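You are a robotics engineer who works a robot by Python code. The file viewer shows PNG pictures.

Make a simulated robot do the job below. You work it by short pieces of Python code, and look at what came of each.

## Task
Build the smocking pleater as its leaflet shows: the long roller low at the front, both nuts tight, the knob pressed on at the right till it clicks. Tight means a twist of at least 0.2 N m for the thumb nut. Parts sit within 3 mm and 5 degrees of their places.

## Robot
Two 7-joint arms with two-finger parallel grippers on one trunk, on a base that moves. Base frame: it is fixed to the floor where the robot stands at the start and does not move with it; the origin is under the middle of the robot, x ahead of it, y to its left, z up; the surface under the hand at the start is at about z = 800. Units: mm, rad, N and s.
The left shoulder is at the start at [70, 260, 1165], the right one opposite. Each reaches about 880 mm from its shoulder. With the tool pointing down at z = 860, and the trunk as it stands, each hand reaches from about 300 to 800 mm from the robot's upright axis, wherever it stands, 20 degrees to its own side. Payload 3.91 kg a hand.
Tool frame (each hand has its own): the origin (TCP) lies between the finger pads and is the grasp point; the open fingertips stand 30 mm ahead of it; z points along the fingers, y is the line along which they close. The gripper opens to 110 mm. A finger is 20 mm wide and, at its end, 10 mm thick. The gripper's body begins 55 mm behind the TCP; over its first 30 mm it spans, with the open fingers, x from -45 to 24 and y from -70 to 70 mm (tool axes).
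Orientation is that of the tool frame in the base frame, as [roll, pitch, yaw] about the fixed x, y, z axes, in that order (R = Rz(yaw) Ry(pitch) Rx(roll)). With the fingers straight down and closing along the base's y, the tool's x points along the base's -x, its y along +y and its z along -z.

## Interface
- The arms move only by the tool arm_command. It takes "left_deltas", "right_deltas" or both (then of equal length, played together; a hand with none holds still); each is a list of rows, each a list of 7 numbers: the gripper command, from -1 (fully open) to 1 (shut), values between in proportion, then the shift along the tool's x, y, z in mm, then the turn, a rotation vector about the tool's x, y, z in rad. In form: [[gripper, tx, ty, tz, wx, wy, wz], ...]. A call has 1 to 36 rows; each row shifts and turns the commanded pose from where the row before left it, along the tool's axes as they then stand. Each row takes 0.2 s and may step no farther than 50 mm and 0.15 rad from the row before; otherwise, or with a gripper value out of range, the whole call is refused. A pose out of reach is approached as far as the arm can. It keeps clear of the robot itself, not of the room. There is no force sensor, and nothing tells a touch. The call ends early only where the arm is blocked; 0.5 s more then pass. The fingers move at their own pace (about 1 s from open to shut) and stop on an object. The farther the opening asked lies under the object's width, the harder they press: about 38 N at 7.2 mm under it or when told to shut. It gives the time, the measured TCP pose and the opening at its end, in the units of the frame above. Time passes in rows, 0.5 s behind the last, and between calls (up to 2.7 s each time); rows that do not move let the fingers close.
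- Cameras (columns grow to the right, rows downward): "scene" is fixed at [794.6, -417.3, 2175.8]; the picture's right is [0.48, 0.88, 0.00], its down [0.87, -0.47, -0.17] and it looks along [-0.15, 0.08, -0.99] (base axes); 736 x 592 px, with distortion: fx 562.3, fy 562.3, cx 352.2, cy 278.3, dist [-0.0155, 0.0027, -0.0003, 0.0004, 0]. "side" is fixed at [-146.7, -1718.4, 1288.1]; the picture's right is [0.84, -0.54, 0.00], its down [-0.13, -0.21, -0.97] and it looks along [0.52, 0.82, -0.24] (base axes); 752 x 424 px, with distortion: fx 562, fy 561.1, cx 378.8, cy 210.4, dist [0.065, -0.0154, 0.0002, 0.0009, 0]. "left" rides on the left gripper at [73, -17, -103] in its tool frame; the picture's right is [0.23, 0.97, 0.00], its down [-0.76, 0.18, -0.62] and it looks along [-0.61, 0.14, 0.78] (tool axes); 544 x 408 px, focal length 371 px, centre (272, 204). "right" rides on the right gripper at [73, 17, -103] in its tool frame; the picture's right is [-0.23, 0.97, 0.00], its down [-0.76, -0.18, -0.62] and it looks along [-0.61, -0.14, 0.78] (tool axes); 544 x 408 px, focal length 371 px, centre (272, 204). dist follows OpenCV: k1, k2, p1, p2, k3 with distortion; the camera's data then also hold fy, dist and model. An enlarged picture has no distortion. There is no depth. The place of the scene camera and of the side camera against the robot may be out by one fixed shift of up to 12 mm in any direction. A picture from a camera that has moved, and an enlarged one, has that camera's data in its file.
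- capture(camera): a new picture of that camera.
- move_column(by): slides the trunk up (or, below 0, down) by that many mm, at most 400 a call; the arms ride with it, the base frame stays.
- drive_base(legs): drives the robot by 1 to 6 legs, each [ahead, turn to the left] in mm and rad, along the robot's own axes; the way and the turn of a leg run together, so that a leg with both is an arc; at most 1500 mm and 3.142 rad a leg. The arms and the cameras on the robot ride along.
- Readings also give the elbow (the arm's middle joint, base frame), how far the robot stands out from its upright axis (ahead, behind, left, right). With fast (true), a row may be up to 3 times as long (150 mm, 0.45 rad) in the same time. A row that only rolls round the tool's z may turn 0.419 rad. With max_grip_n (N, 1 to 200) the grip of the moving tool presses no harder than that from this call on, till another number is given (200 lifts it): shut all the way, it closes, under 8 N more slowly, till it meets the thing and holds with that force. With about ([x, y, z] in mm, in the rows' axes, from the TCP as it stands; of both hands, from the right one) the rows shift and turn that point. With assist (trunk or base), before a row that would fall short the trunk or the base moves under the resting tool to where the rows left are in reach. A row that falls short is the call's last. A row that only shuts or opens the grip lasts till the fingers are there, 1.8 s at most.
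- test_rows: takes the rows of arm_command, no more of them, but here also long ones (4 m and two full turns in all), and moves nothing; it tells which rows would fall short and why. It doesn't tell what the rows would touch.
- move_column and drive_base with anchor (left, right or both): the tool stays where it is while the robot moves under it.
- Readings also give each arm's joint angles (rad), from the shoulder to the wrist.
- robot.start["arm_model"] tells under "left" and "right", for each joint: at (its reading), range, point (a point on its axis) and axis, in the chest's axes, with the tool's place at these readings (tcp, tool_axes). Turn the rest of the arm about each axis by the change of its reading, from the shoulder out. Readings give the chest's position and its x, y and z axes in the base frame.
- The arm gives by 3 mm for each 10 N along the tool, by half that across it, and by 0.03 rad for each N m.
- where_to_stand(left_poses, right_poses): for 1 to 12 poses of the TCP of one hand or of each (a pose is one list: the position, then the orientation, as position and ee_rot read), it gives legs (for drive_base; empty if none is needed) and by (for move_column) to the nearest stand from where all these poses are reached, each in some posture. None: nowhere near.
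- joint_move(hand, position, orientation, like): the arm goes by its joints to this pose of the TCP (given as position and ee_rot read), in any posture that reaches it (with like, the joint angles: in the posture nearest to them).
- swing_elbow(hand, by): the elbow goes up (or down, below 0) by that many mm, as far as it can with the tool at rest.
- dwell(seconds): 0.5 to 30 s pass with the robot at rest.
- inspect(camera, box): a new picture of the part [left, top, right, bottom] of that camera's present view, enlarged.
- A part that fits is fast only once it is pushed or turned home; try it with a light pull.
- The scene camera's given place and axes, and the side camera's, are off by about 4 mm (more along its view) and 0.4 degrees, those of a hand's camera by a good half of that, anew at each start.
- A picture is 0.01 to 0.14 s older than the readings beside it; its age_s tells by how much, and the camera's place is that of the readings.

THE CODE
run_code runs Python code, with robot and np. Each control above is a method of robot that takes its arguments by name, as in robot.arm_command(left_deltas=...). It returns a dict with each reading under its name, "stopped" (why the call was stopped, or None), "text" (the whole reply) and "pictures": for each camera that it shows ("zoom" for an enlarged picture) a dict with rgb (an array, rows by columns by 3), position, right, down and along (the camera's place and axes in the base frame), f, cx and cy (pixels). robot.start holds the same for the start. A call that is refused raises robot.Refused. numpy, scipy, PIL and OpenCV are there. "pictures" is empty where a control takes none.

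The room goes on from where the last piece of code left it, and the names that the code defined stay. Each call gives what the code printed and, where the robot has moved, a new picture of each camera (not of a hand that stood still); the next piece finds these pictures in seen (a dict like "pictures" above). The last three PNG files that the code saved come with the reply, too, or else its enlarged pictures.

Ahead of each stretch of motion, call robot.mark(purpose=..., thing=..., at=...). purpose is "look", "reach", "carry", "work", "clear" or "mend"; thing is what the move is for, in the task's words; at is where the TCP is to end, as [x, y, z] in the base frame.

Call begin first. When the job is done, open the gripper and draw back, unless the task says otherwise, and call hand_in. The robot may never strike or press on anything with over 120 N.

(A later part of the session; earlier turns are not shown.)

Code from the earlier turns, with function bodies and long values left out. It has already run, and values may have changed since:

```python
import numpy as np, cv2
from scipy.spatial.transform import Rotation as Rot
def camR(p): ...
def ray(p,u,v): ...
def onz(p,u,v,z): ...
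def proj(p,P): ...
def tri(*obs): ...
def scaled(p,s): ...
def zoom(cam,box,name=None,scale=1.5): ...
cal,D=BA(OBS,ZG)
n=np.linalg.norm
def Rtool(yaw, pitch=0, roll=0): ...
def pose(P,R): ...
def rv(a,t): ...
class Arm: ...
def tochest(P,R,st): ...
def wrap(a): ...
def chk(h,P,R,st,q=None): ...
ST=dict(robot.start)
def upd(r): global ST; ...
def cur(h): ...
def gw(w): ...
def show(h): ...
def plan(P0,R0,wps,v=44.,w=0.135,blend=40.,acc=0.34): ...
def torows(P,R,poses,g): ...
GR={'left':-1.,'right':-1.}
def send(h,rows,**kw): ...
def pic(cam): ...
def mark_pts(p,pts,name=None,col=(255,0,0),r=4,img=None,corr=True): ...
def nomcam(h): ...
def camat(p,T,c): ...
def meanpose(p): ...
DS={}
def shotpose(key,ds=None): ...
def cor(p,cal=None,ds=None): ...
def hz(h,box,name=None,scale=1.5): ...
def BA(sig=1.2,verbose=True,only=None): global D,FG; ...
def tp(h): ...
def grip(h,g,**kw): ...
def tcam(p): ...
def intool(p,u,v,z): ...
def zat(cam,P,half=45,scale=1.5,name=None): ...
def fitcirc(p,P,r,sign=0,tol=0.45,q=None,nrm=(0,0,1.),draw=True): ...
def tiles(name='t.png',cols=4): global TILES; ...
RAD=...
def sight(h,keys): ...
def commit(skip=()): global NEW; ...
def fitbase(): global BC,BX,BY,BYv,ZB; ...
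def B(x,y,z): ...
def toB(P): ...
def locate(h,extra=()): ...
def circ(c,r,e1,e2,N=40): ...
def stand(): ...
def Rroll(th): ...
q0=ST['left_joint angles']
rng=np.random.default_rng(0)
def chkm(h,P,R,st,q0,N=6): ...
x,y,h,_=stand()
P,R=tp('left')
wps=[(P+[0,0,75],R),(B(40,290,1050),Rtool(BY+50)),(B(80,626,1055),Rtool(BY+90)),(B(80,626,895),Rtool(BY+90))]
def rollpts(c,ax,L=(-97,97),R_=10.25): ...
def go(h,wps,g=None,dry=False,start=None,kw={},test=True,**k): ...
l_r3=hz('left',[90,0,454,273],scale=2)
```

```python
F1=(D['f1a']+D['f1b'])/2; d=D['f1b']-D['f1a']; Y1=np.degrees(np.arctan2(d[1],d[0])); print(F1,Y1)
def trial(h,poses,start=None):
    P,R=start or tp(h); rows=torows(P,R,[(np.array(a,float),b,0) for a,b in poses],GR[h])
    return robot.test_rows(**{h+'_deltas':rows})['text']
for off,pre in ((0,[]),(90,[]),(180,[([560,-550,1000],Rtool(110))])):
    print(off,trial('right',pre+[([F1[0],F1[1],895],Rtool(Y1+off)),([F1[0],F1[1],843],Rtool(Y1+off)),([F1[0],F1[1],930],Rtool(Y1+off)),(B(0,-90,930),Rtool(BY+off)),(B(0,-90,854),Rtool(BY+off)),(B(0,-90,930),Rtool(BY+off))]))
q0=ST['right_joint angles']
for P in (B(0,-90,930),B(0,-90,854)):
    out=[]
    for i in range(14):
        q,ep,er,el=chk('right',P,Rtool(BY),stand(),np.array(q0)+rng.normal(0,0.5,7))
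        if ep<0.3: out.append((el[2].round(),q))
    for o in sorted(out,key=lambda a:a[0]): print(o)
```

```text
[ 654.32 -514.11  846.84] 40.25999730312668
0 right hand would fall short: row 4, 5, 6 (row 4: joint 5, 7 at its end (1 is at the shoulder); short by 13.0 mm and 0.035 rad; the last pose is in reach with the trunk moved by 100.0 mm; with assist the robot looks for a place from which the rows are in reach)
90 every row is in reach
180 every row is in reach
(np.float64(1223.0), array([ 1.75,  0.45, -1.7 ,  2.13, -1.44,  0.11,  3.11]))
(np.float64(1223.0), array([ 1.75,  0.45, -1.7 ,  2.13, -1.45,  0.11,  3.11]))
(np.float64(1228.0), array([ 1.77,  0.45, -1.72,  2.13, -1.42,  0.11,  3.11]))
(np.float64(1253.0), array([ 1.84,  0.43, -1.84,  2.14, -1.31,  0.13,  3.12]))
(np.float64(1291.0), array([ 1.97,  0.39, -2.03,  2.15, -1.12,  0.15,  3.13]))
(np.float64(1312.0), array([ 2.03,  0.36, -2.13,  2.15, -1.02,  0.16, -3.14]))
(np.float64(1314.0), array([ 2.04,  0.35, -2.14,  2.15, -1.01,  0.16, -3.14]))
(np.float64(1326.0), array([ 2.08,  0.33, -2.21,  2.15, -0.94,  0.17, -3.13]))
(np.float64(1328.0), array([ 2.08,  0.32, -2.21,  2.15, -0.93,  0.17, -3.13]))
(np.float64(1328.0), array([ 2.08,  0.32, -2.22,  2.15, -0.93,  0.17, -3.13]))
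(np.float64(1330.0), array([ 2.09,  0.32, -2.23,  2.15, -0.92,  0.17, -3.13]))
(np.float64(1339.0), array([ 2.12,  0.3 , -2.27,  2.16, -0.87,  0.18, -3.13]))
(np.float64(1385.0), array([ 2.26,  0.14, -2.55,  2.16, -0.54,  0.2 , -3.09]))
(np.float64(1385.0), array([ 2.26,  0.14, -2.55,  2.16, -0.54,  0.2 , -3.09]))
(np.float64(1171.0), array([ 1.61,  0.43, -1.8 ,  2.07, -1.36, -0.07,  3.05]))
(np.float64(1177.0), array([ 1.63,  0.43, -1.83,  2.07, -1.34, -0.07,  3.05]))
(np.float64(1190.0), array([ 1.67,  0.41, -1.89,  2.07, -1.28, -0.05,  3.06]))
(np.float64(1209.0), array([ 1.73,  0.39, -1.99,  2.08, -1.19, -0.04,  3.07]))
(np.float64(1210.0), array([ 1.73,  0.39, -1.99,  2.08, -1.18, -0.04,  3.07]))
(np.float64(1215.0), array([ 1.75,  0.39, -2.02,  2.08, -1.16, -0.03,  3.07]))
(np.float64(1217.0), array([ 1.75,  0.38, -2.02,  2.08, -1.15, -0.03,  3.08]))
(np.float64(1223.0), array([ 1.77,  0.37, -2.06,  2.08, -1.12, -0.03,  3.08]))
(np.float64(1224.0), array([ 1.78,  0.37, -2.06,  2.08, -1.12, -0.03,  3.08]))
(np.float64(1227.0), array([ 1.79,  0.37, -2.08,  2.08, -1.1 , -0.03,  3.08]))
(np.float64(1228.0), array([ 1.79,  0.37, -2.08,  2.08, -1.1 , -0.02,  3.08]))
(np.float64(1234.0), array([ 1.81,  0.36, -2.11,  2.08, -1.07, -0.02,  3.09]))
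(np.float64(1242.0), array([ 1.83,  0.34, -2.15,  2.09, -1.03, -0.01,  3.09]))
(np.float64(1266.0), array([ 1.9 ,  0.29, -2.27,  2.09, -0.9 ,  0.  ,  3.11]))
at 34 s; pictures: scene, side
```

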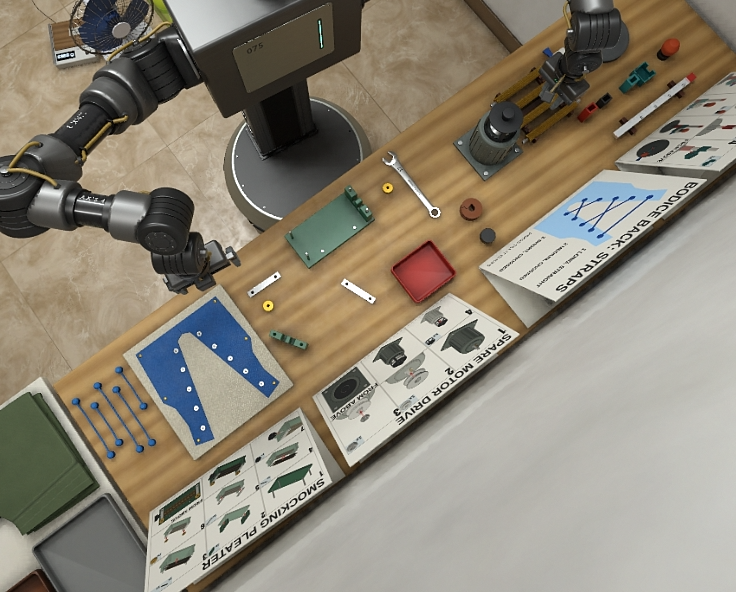

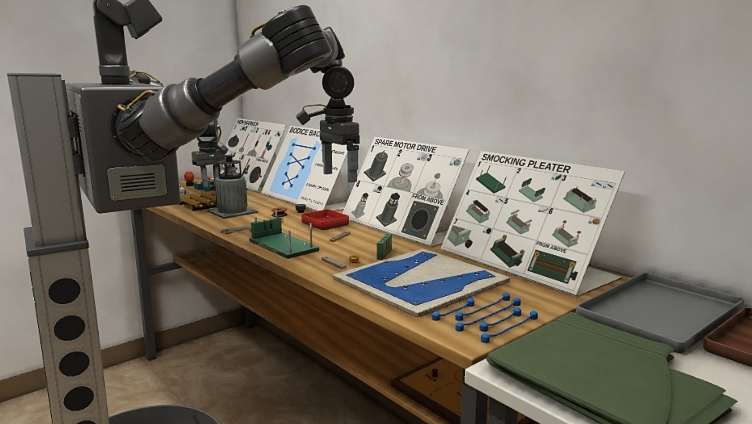

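```python
robot.mark(purpose='reach',thing='second end frame',at=[float(F1[0]),float(F1[1]),848.])
go('right',[([640,-520,950],Rtool(Y1+70)),([F1[0],F1[1],893],Rtool(Y1+90))],blend=40)
NEW=[]; sight('right',['f1a','f1b']); tiles()
r_h=hz('right',[0,0,544,408],scale=1.5)
mark_pts(r_h,[D[k] for k in D],'a.png');
```

```text
right t 38.3 P [ 653.7 -514.7  892.6] yaw 130.38 z-axis [   -5.    -4. -1000.] w 110.2 q [1.827, 0.403, -2.224, 1.272, -1.11, 0.384, 0.169] el [448.0, -609.9, 1238.3] base [32.0, -220.7, -0.002] chest z 1165.4
  off by [-0.62 -0.59 -0.4 ] [-4.3  5.   2.1] rows 20
right f1a shift [-0.65 -0.44  0.  ] r 3.61
right f1b shift [-0.8  -0.49  0.  ] r 3.55
at 38 s; pictures: scene, right, side, t.png, a.png
```

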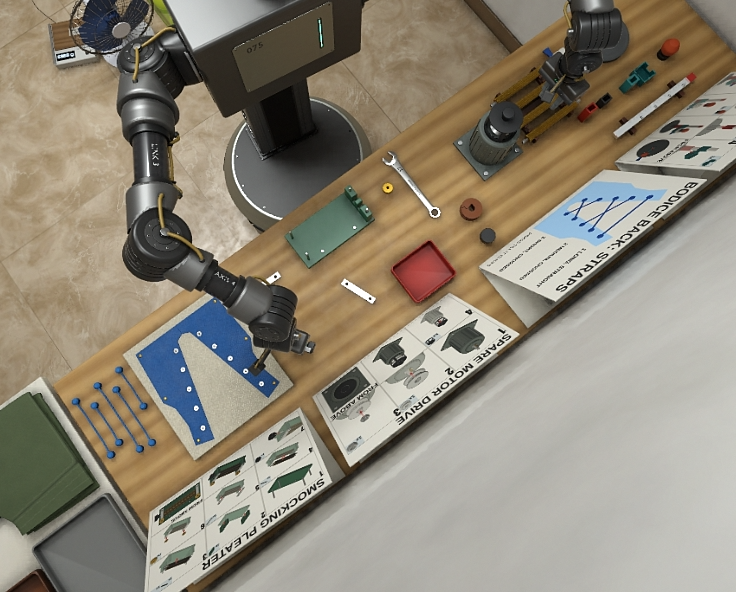

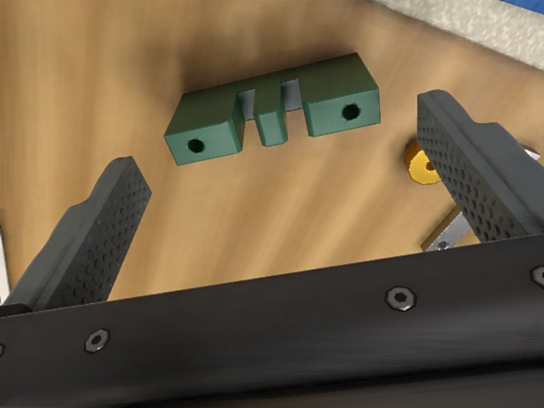

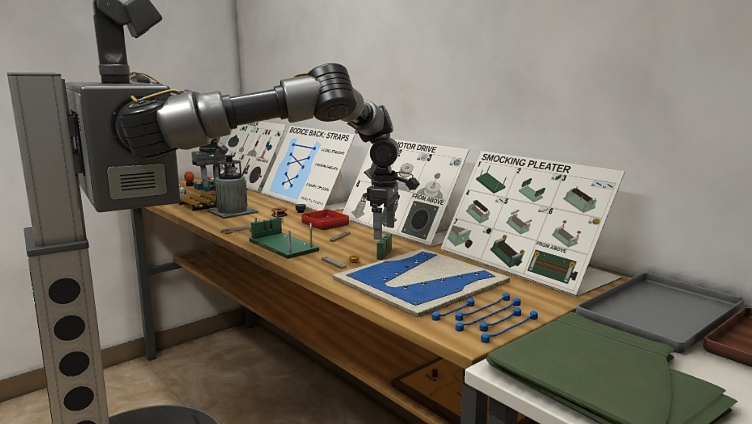

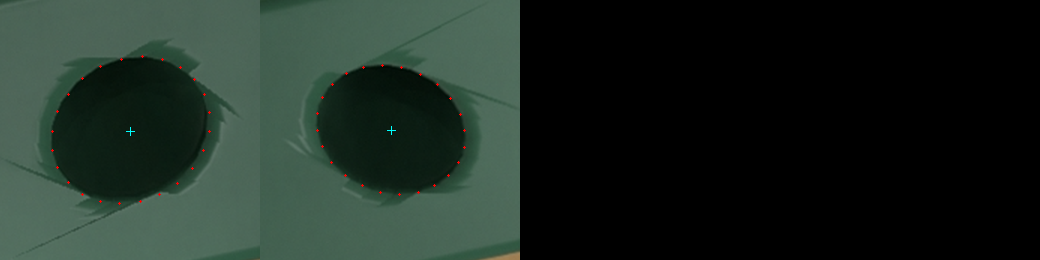

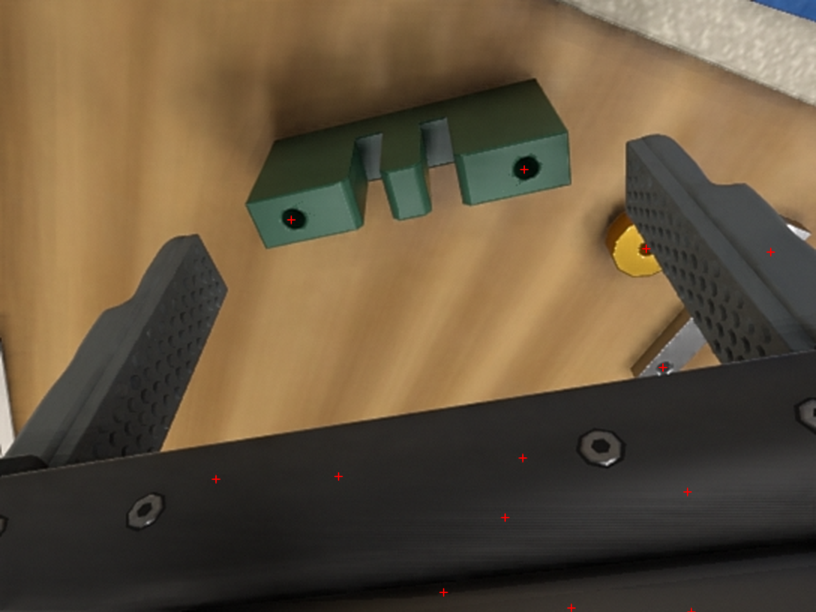

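```python
P,R=locate('right'); commit()
go('right',[([F1[0],F1[1],848],Rtool(Y1+90))],v=25)
grip('right',1.0)
Pg=cur('right')[0]; zt=Pg[2]-F1[2]
def holes(h,zt,xs=0,sep=34,r=3.5):
    out=[]
    for s in(-1,1):
        Pt=np.array([xs,s*sep,zt]); P,R=cur(h); p=zat(h,P+R@Pt); uv,Ph,rr=fitcirc(p,Pt,r,1,q=tcam(p)); out.append((Ph,p,uv))
    # depth from the known spacing
    c0=tcam(out[0][1])['position']; k=68/n(out[0][0]-out[1][0]); H=[c0+(o[0]-c0)*k for o in out]
    print('holes in tool',out[0][0],out[1][0],'scaled to 68:',H[0],H[1]); return H
H1=holes('right',zt); tiles()
```

```text
shot fix [ 0.78  0.34  0.27 -0.   -0.04 -0.27] res 0.44999999999999996
right t 39.6 P [ 654.1 -513.8  847. ] yaw 130.10 z-axis [    5.    -1. -1000.] w 110.2 q [1.714, 0.414, -2.161, 1.23, -1.101, 0.291, 0.14] el [452.1, -611.2, 1200.6] base [32.0, -220.7, -0.002] chest z 1169.0
  off by [-0.22  0.31 -1.  ] [-1.4 -4.6 -2.9] rows 4
right t 40.8 P [ 654.2 -515.6  847.5] yaw 130.10 z-axis [    5.    -1. -1000.] w 91.4 q [1.712, 0.414, -2.161, 1.227, -1.101, 0.291, 0.138] el [453.2, -612.0, 1200.3] base [32.0, -220.7, -0.002] chest z 1169.0
holes in tool [ -0.03 -33.86   0.66] [-0.06 33.91  0.66] scaled to 68: [ -0.27 -34.03   0.99] [-0.3  33.97  0.99]
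at 41 s; pictures: scene, right, side, t.png
```

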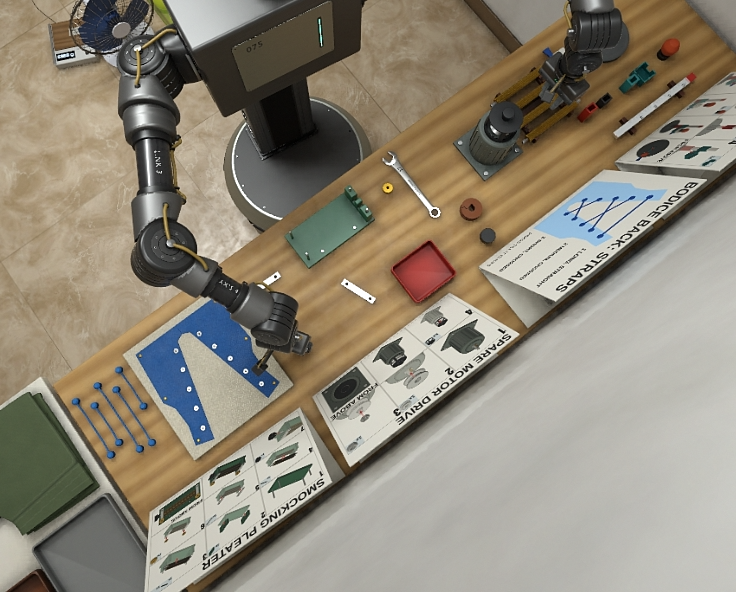

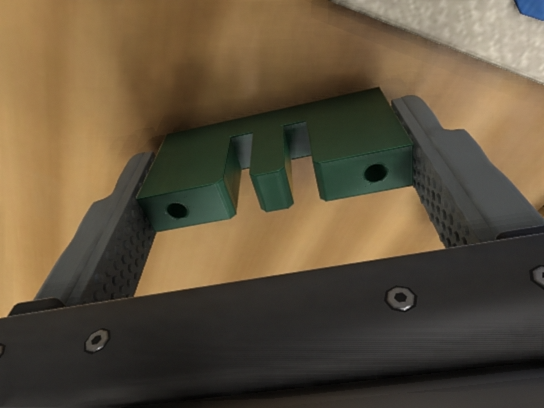

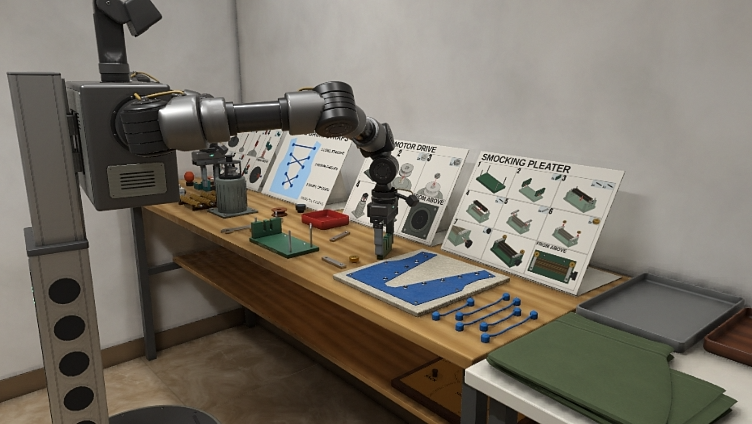

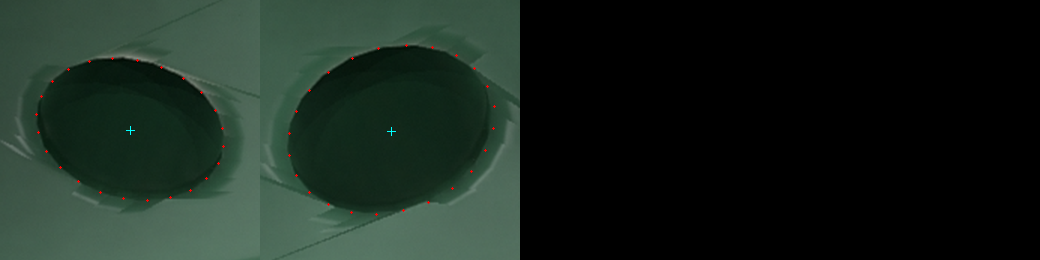

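```python
robot.mark(purpose='carry',thing='second end frame to the right pins',at=[float(v) for v in B(0,-90,859.5)])
P,R=tp('right')
go('right',[(P+[-8,6,95],R),(B(3,-95,950),Rtool(BY+90)),(B(0,-90.2,931.5),Rtool(BY+90),15)],blend=45)
H1=holes('right',1.0)
sight('right',['sL','sR']); tiles()
r_h=hz('right',[0,0,544,408],scale=2)
mark_pts(r_h,[D[k] for k in D]+[B(-34,-90,ZB),B(34,-90,ZB)],'a.png')
P,R=locate('right'); print(toB(P),[toB(P+R@(h_+[0,0,48])) for h_ in H1])
sd_c=zoom('side',[255,195,345,246]); mark_pts(sd_c,[P+R@(h_+[0,0,z]) for h_ in H1 for z in(0,48)],'b.png');
```

```text
right t 43.5 P [ 466.8 -383.7  932. ] yaw 98.24 z-axis [    0.     0. -1000.] w 91.4 q [1.927, 0.394, -1.977, 2.129, -1.175, 0.143, 1.543] el [438.6, -604.2, 1282.3] base [32.0, -220.7, -0.002] chest z 1168.9
  off by [-0.81  0.44  0.5 ] [ 0.1 -0.4 -0.1] rows 11
holes in tool [ -0.29 -34.02   1.  ] [-0.33 33.93  1.  ] scaled to 68: [ -0.34 -34.06   1.07] [-0.38 33.94  1.07]
right sL shift [-1.5  1.1  0. ] r 3.96
right sR shift [ 1.32 -0.83  0.  ] r 3.46
shot fix [-0.5   1.9  -2.17 -0.53  0.22 -1.21] res 23.700000000000003
[ -1.15 -87.6  929.03] [array([ 32.88, -87.15, 879.94]), array([-35.12, -87.1 , 879.98])]
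at 44 s; pictures: scene, right, side, t.png, a.png, b.png
```

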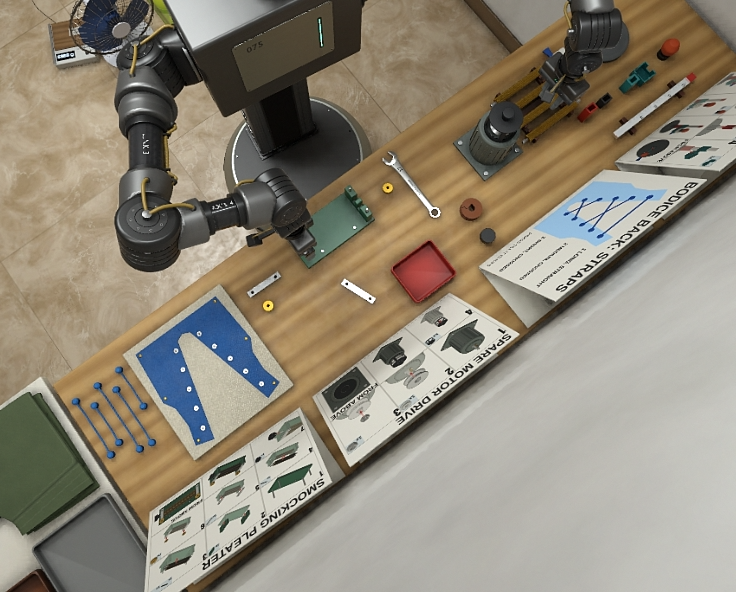

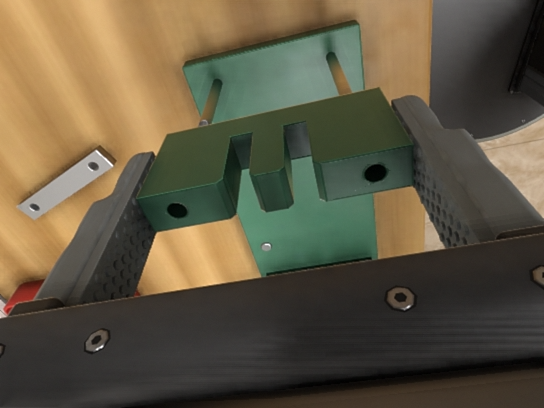

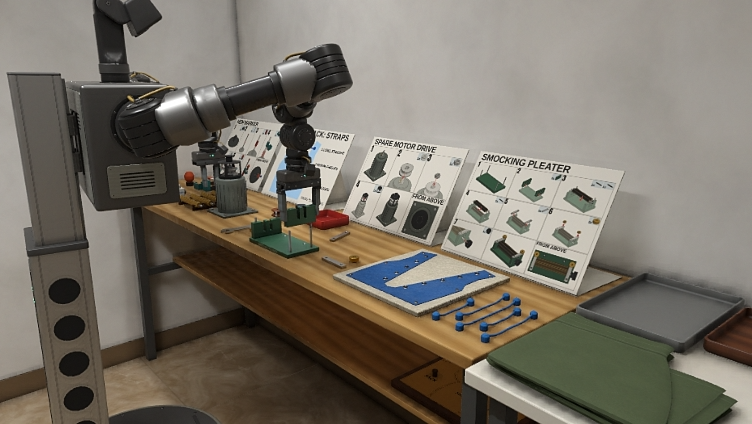

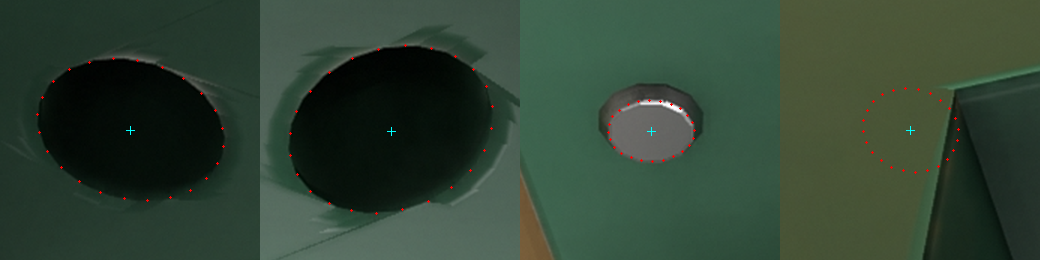

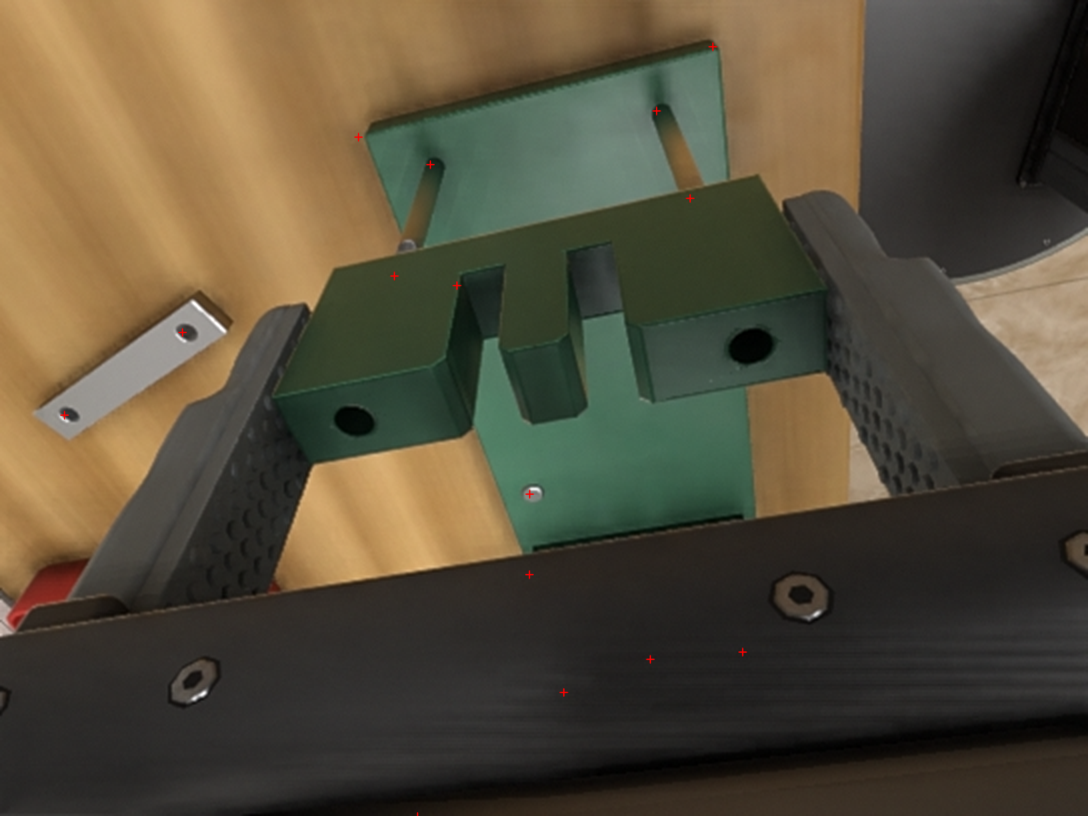

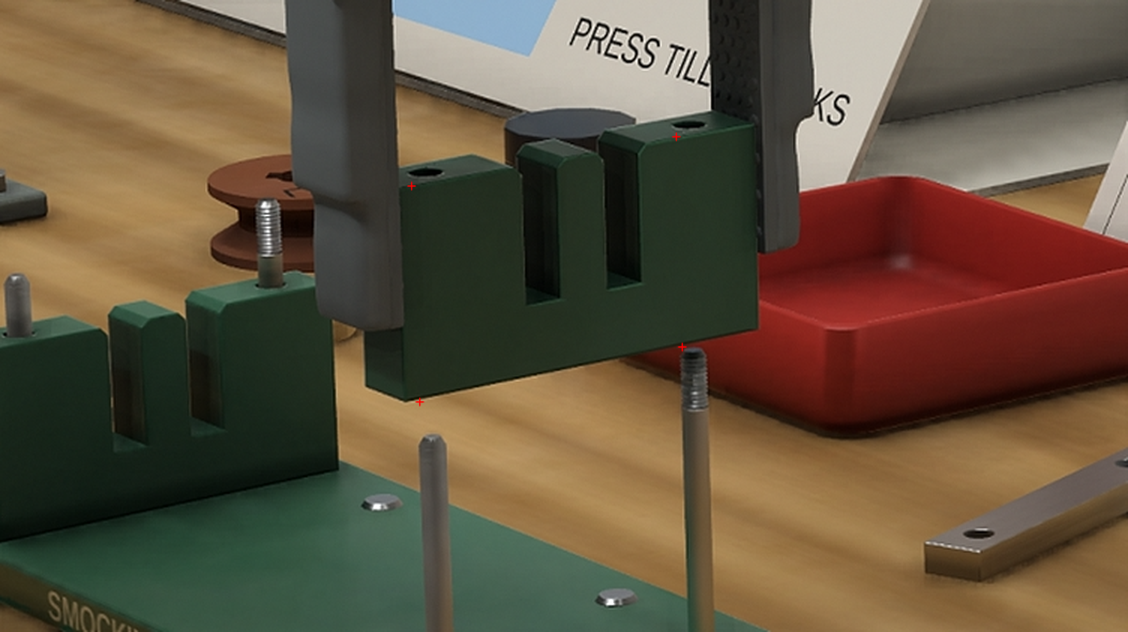

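```python
NEW=[(k,o) for k,o in NEW if k!='sR']; DS.pop(('right',ST['time_s']))
RAD.update({k:(3.8,1) for k in('barA1','barA2','barB1','barB2')}); RAD.update({'sL':(3.95,-1),'sR':(3.95,-1),'nut1':(3.35,1),'nut2':(3.35,1)})
sight('right',['barA1','barA2']); P,R=locate('right')
ex=[]
for Pf in(B(-34,-90,ZB),B(34,-90,ZB)):
    p=zat('right',Pf); uv,Pp,r=fitcirc(p,Pf,3.0,1,tol=0.3); print('foot',toB(Pp),r); ex.append((Pf,(p,uv[0],uv[1])))
tiles()
print(toB(P),[toB(P+R@(h_+[0,0,48])) for h_ in H1])
print('side',[proj(cor(sd_c),P+R@h_)[0] for h_ in H1],'seen (689,124),(427,172)')
pc=zat('right',B(0,-100,ZB),half=105,scale=2,name='a.png'); mark_pts(pc,circ(B(-34,-90,ZB),3,BX,BYv,12)+circ(B(34,-90,ZB),3,BX,BYv,12)+[P+R@[7.65,s*45.8,z] for s in(-1,1) for z in(1,49)],'a.png',r=2);
```

```text
right barA1 shift [-1.73  0.57  0.  ] r 3.76
right barA2 shift [-2.12  0.33  0.  ] r 3.7
shot fix [ 1.27 -0.73  0.04 -0.59 -2.39  0.15] res 2.25
foot [-34.13 -89.47 810.48] 3.071269137323937
foot [ 34.18 -89.55 810.48] 3.081224346977144
[  0.23 -90.46 931.24] [array([ 34.38, -89.99, 882.24]), array([-33.62, -90.02, 882.1 ])]
side [array([687.97, 127.48]), array([423.63, 177.37])] seen (689,124),(427,172)
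at 44 s; pictures: t.png, a.png
```

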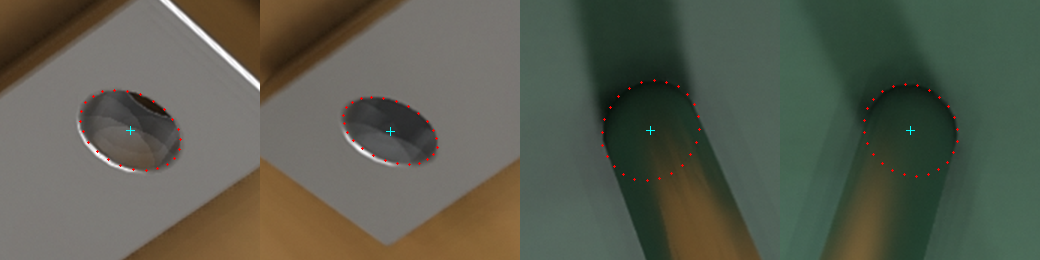

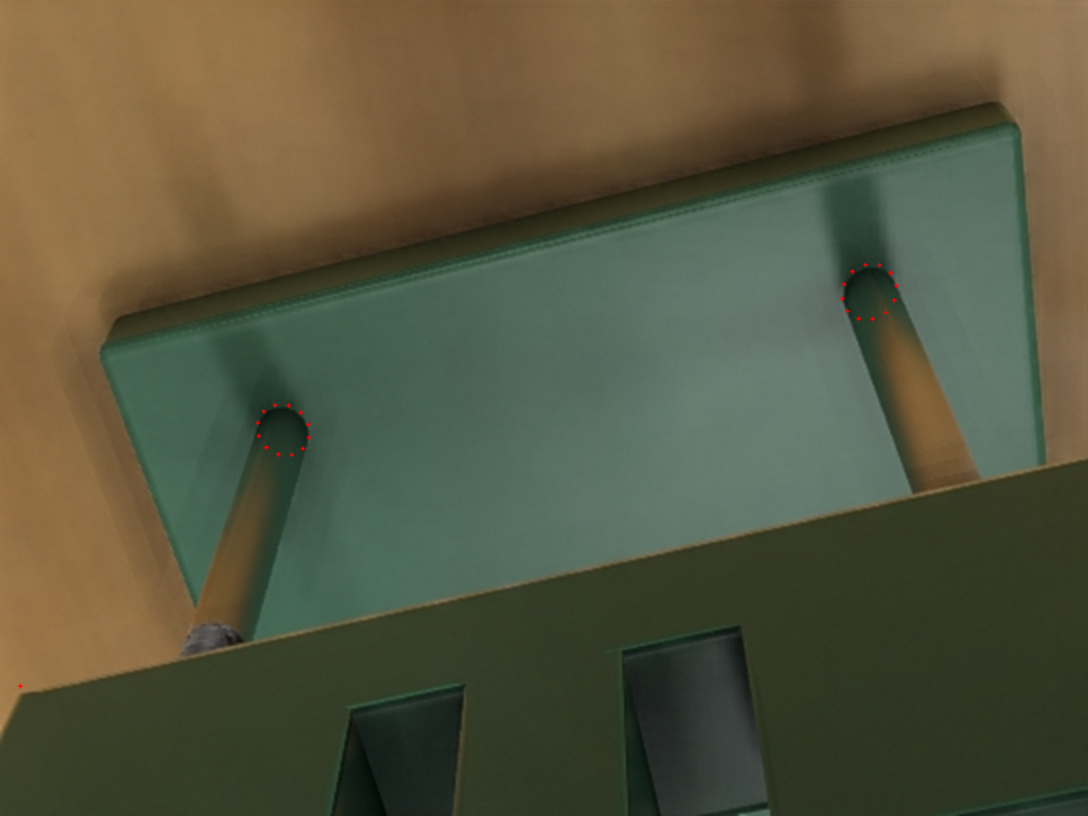

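```python
commit()
P,R=tp('right')
go('right',[(P+[0,0,-16]-0.3*BX,R)],v=6)
H1=holes('right',1.0); tiles()
sd_c=zoom('side',[255,195,345,246],'b.png')
```

```text
right t 44.7 P [ 468.6 -384.7  915.1] yaw 98.24 z-axis [    0.     2. -1000.] w 91.4 q [1.89, 0.391, -1.99, 2.121, -1.168, 0.105, 1.534] el [441.9, -602.9, 1268.1] base [32.0, -220.7, -0.002] chest z 1168.8
  off by [ 1.02 -0.3  -0.14] [-0.1  1.5 -1.2] rows 4
holes in tool [ -0.3  -34.02   1.  ] [-0.34 33.94  1.  ] scaled to 68: [ -0.34 -34.05   1.06] [-0.39 33.95  1.06]
at 45 s; pictures: scene, right, side, t.png, b.png
```

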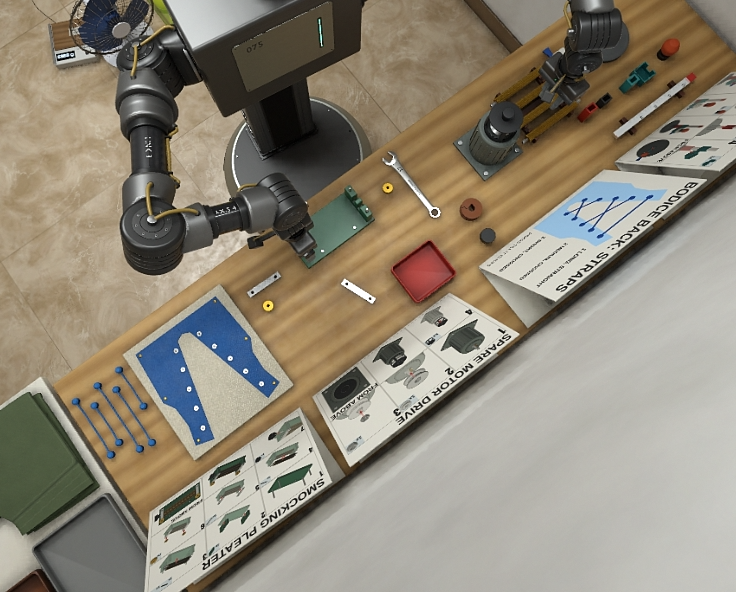

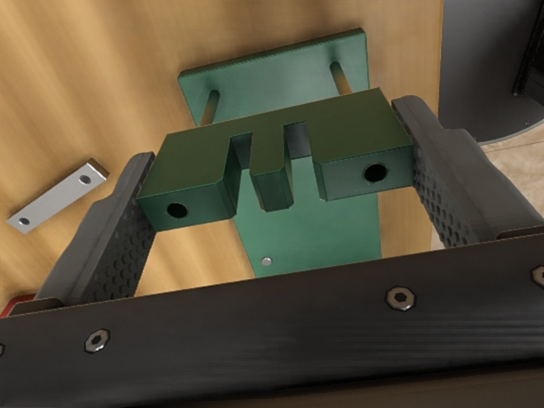

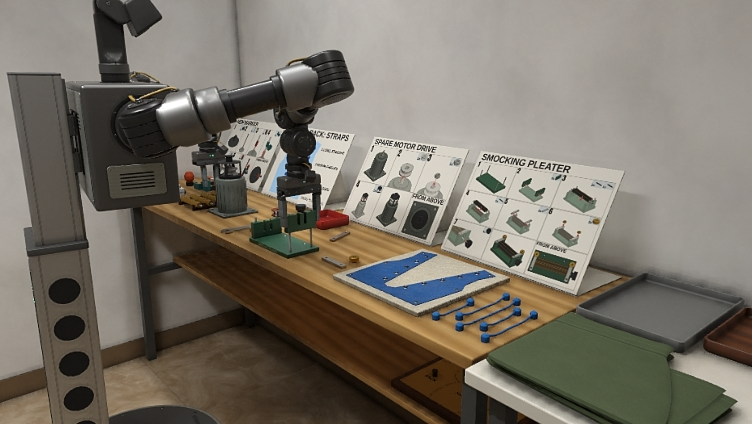

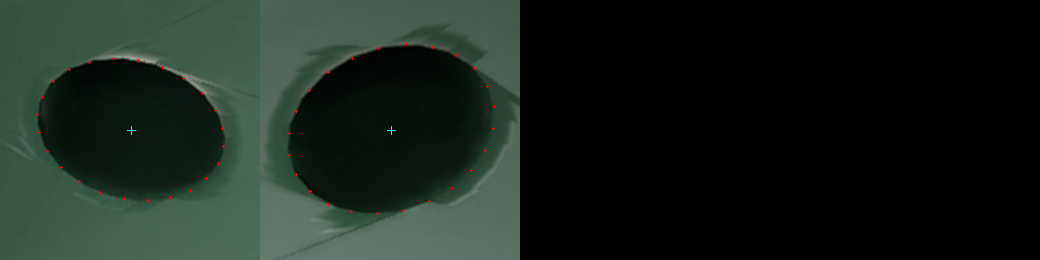

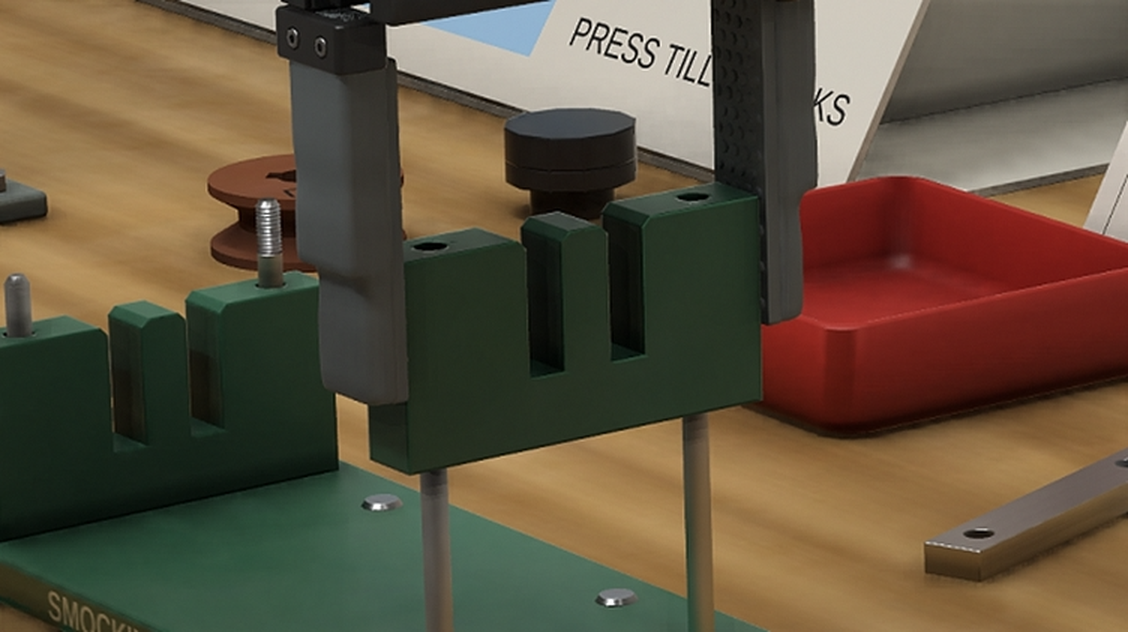

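```python
P,R=tp('right')
go('right',[([P[0],P[1],858.4],Rtool(BY+90))],v=14)
rs=hz('right',[205,105,345,215],'a.png',scale=2)
sd_c=zoom('side',[245,212,335,263],'b.png')
```

```text
right t 46.0 P [ 467.5 -383.9  858.6] yaw 98.18 z-axis [    3.    -2. -1000.] w 91.4 q [1.766, 0.372, -2.037, 2.075, -1.141, -0.03, 1.504] el [456.6, -592.7, 1224.0] base [32.0, -220.7, -0.002] chest z 1168.9
  off by [-0.34  0.19  0.2 ] [-1.6 -2.9 -1.1] rows 5
at 46 s; pictures: scene, right, side, a.png, b.png
```

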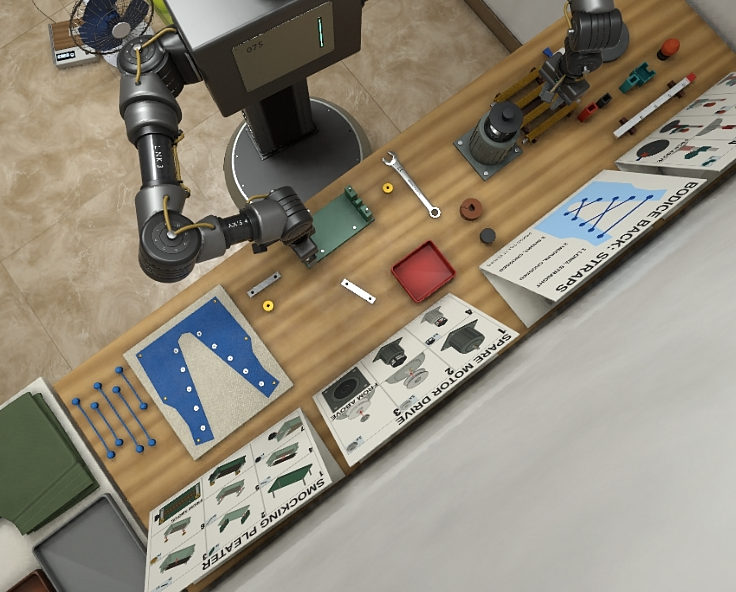

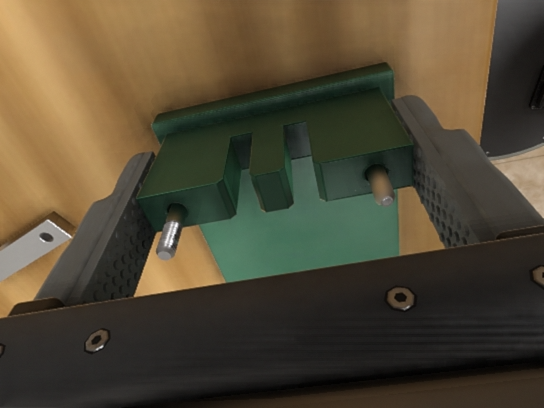

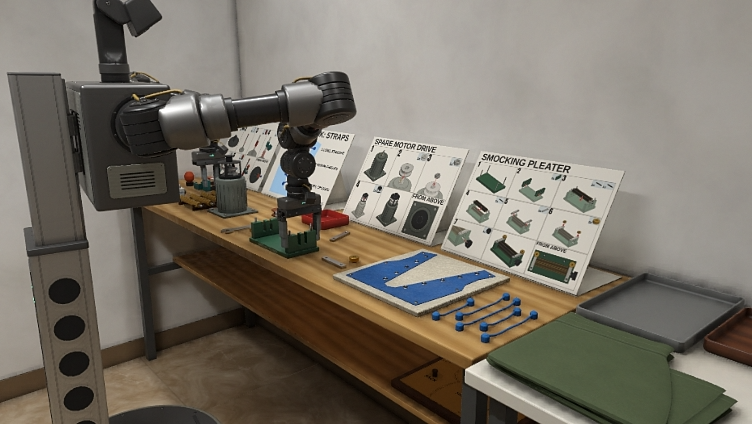

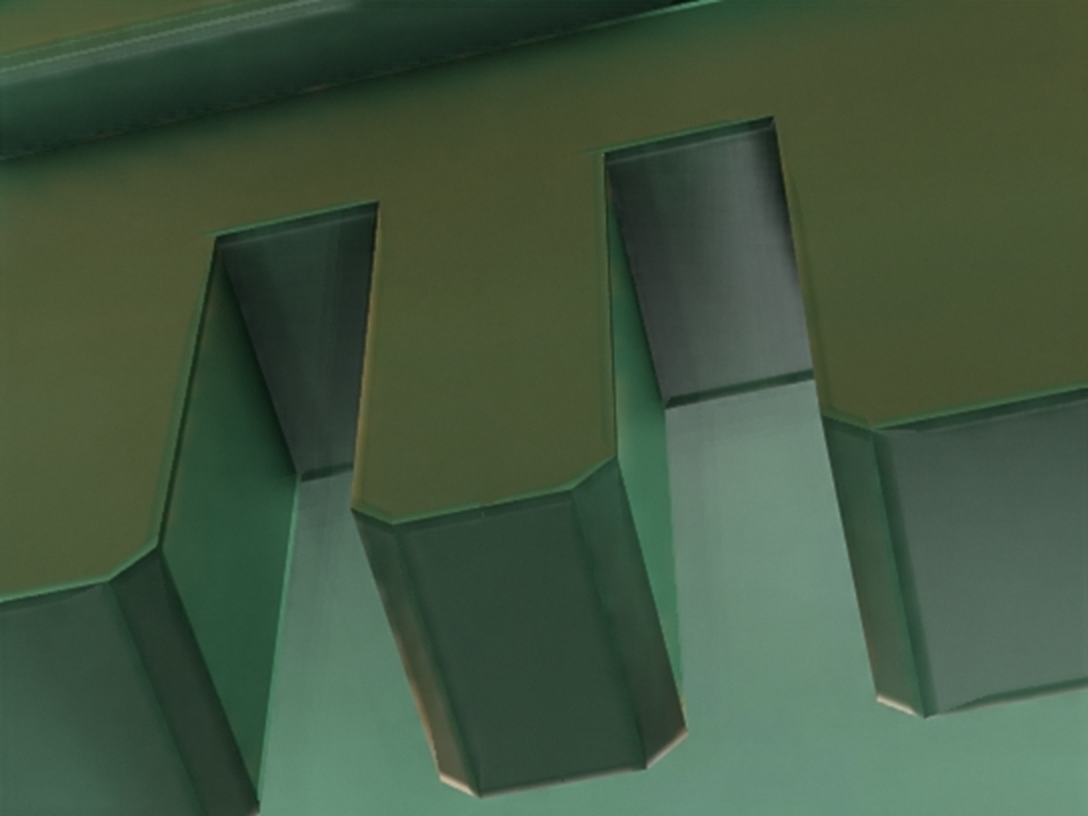

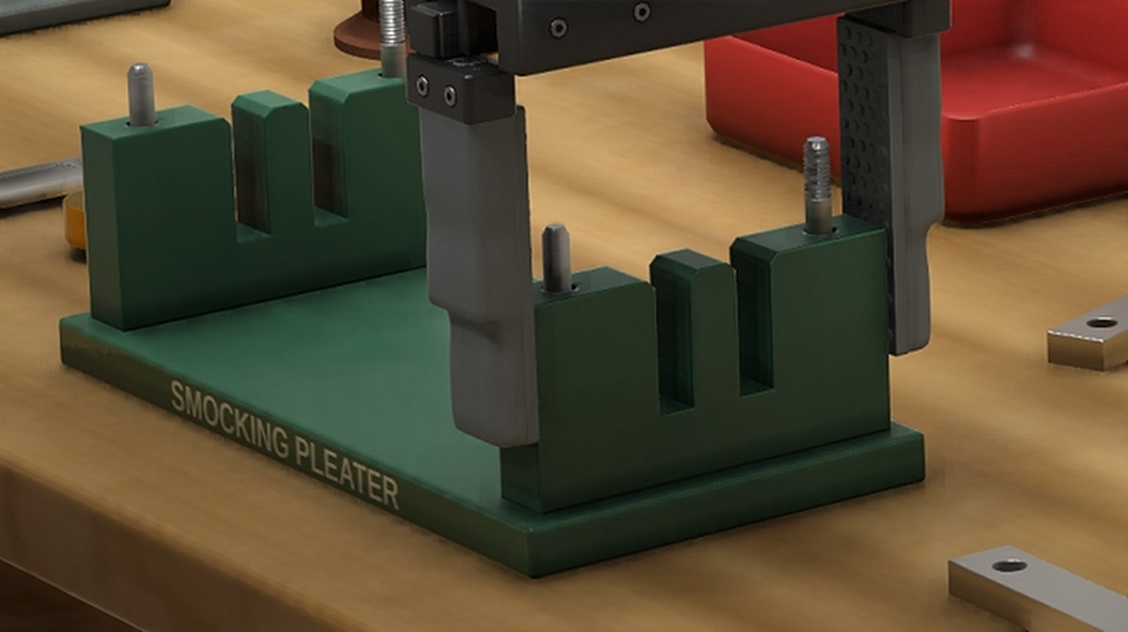

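```python
q=tcam(rs)
def onplane(q,u,v,P0,nn):
    o,d=ray(q,u,v); return o+d*((np.array(P0)-o)@nn)/(d@nn)
for uv in [(217,236),(378,202),(605,152),(773,117),(158,545),(110,579),(353,510),(396,522),(572,488),(616,457),(823,412),(875,429)]:
    print(onplane(q,*uv,[7.6,0,0],np.array([1.,0,0])))
BB=(D['barB1']+D['barB2'])/2; d=D['barB1']-D['barB2']; YB=np.degrees(np.arctan2(d[1],d[0])); print(BB,YB)
P,R=tp('right')
robot.mark(purpose='clear',thing='right end frame',at=[float(BB[0]),float(BB[1]),890.])
wps=[(P+[0,0,72],R),([BB[0],BB[1],925],Rtool(YB+75)),([BB[0],BB[1],885],Rtool(YB+90))]
go('right',wps,g=-1,dry=True,blend=30)
grip('right',-1)
go('right',wps,start=(P,R),blend=30)
sight('right',['barB1','barB2']); tiles()
sc_b=zoom('scene',[270,175,393,274],'a.png')
```

```text
[  7.6  -14.84  31.79]
[ 7.6  -6.04 31.72]
[ 7.6   6.12 31.87]
[ 7.6  14.93 31.75]
[  7.6  -15.05   3.24]
[  7.6  -17.07   1.27]
[ 7.6  -6.    2.93]
[ 7.6  -3.98  1.31]
[7.6  3.89 1.25]
[7.6  5.88 3.  ]
[ 7.6  15.03  3.3 ]
[ 7.6  17.07  1.19]
[ 502.29 -505.43  807.52] 96.09965010008995
16 rows every row is in reach
right t 46.5 P [ 468.1 -385.5  858.7] yaw 98.18 z-axis [    3.    -2. -1000.] w 109.7 q [1.765, 0.372, -2.037, 2.073, -1.143, -0.03, 1.503] el [452.1, -598.1, 1223.7] base [32.0, -220.7, -0.002] chest z 1168.8
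right t 50.1 P [ 503.2 -504.2  885. ] yaw -173.93 z-axis [   -0.    -7. -1000.] w 109.7 q [1.908, 0.639, -2.182, 2.005, -1.103, 0.08, -0.384] el [403.1, -692.1, 1252.9] base [32.0, -220.7, -0.002] chest z 1167.5
  off by [0.91 1.23 0.  ] [-6.7  0.3 -0.5] rows 16
right barB1 shift [-1.39 -0.02  0.  ] r 3.98
right barB2 shift [-1.49 -0.02  0.  ] r 3.99
at 50 s; pictures: scene, right, side, t.png, a.png
```

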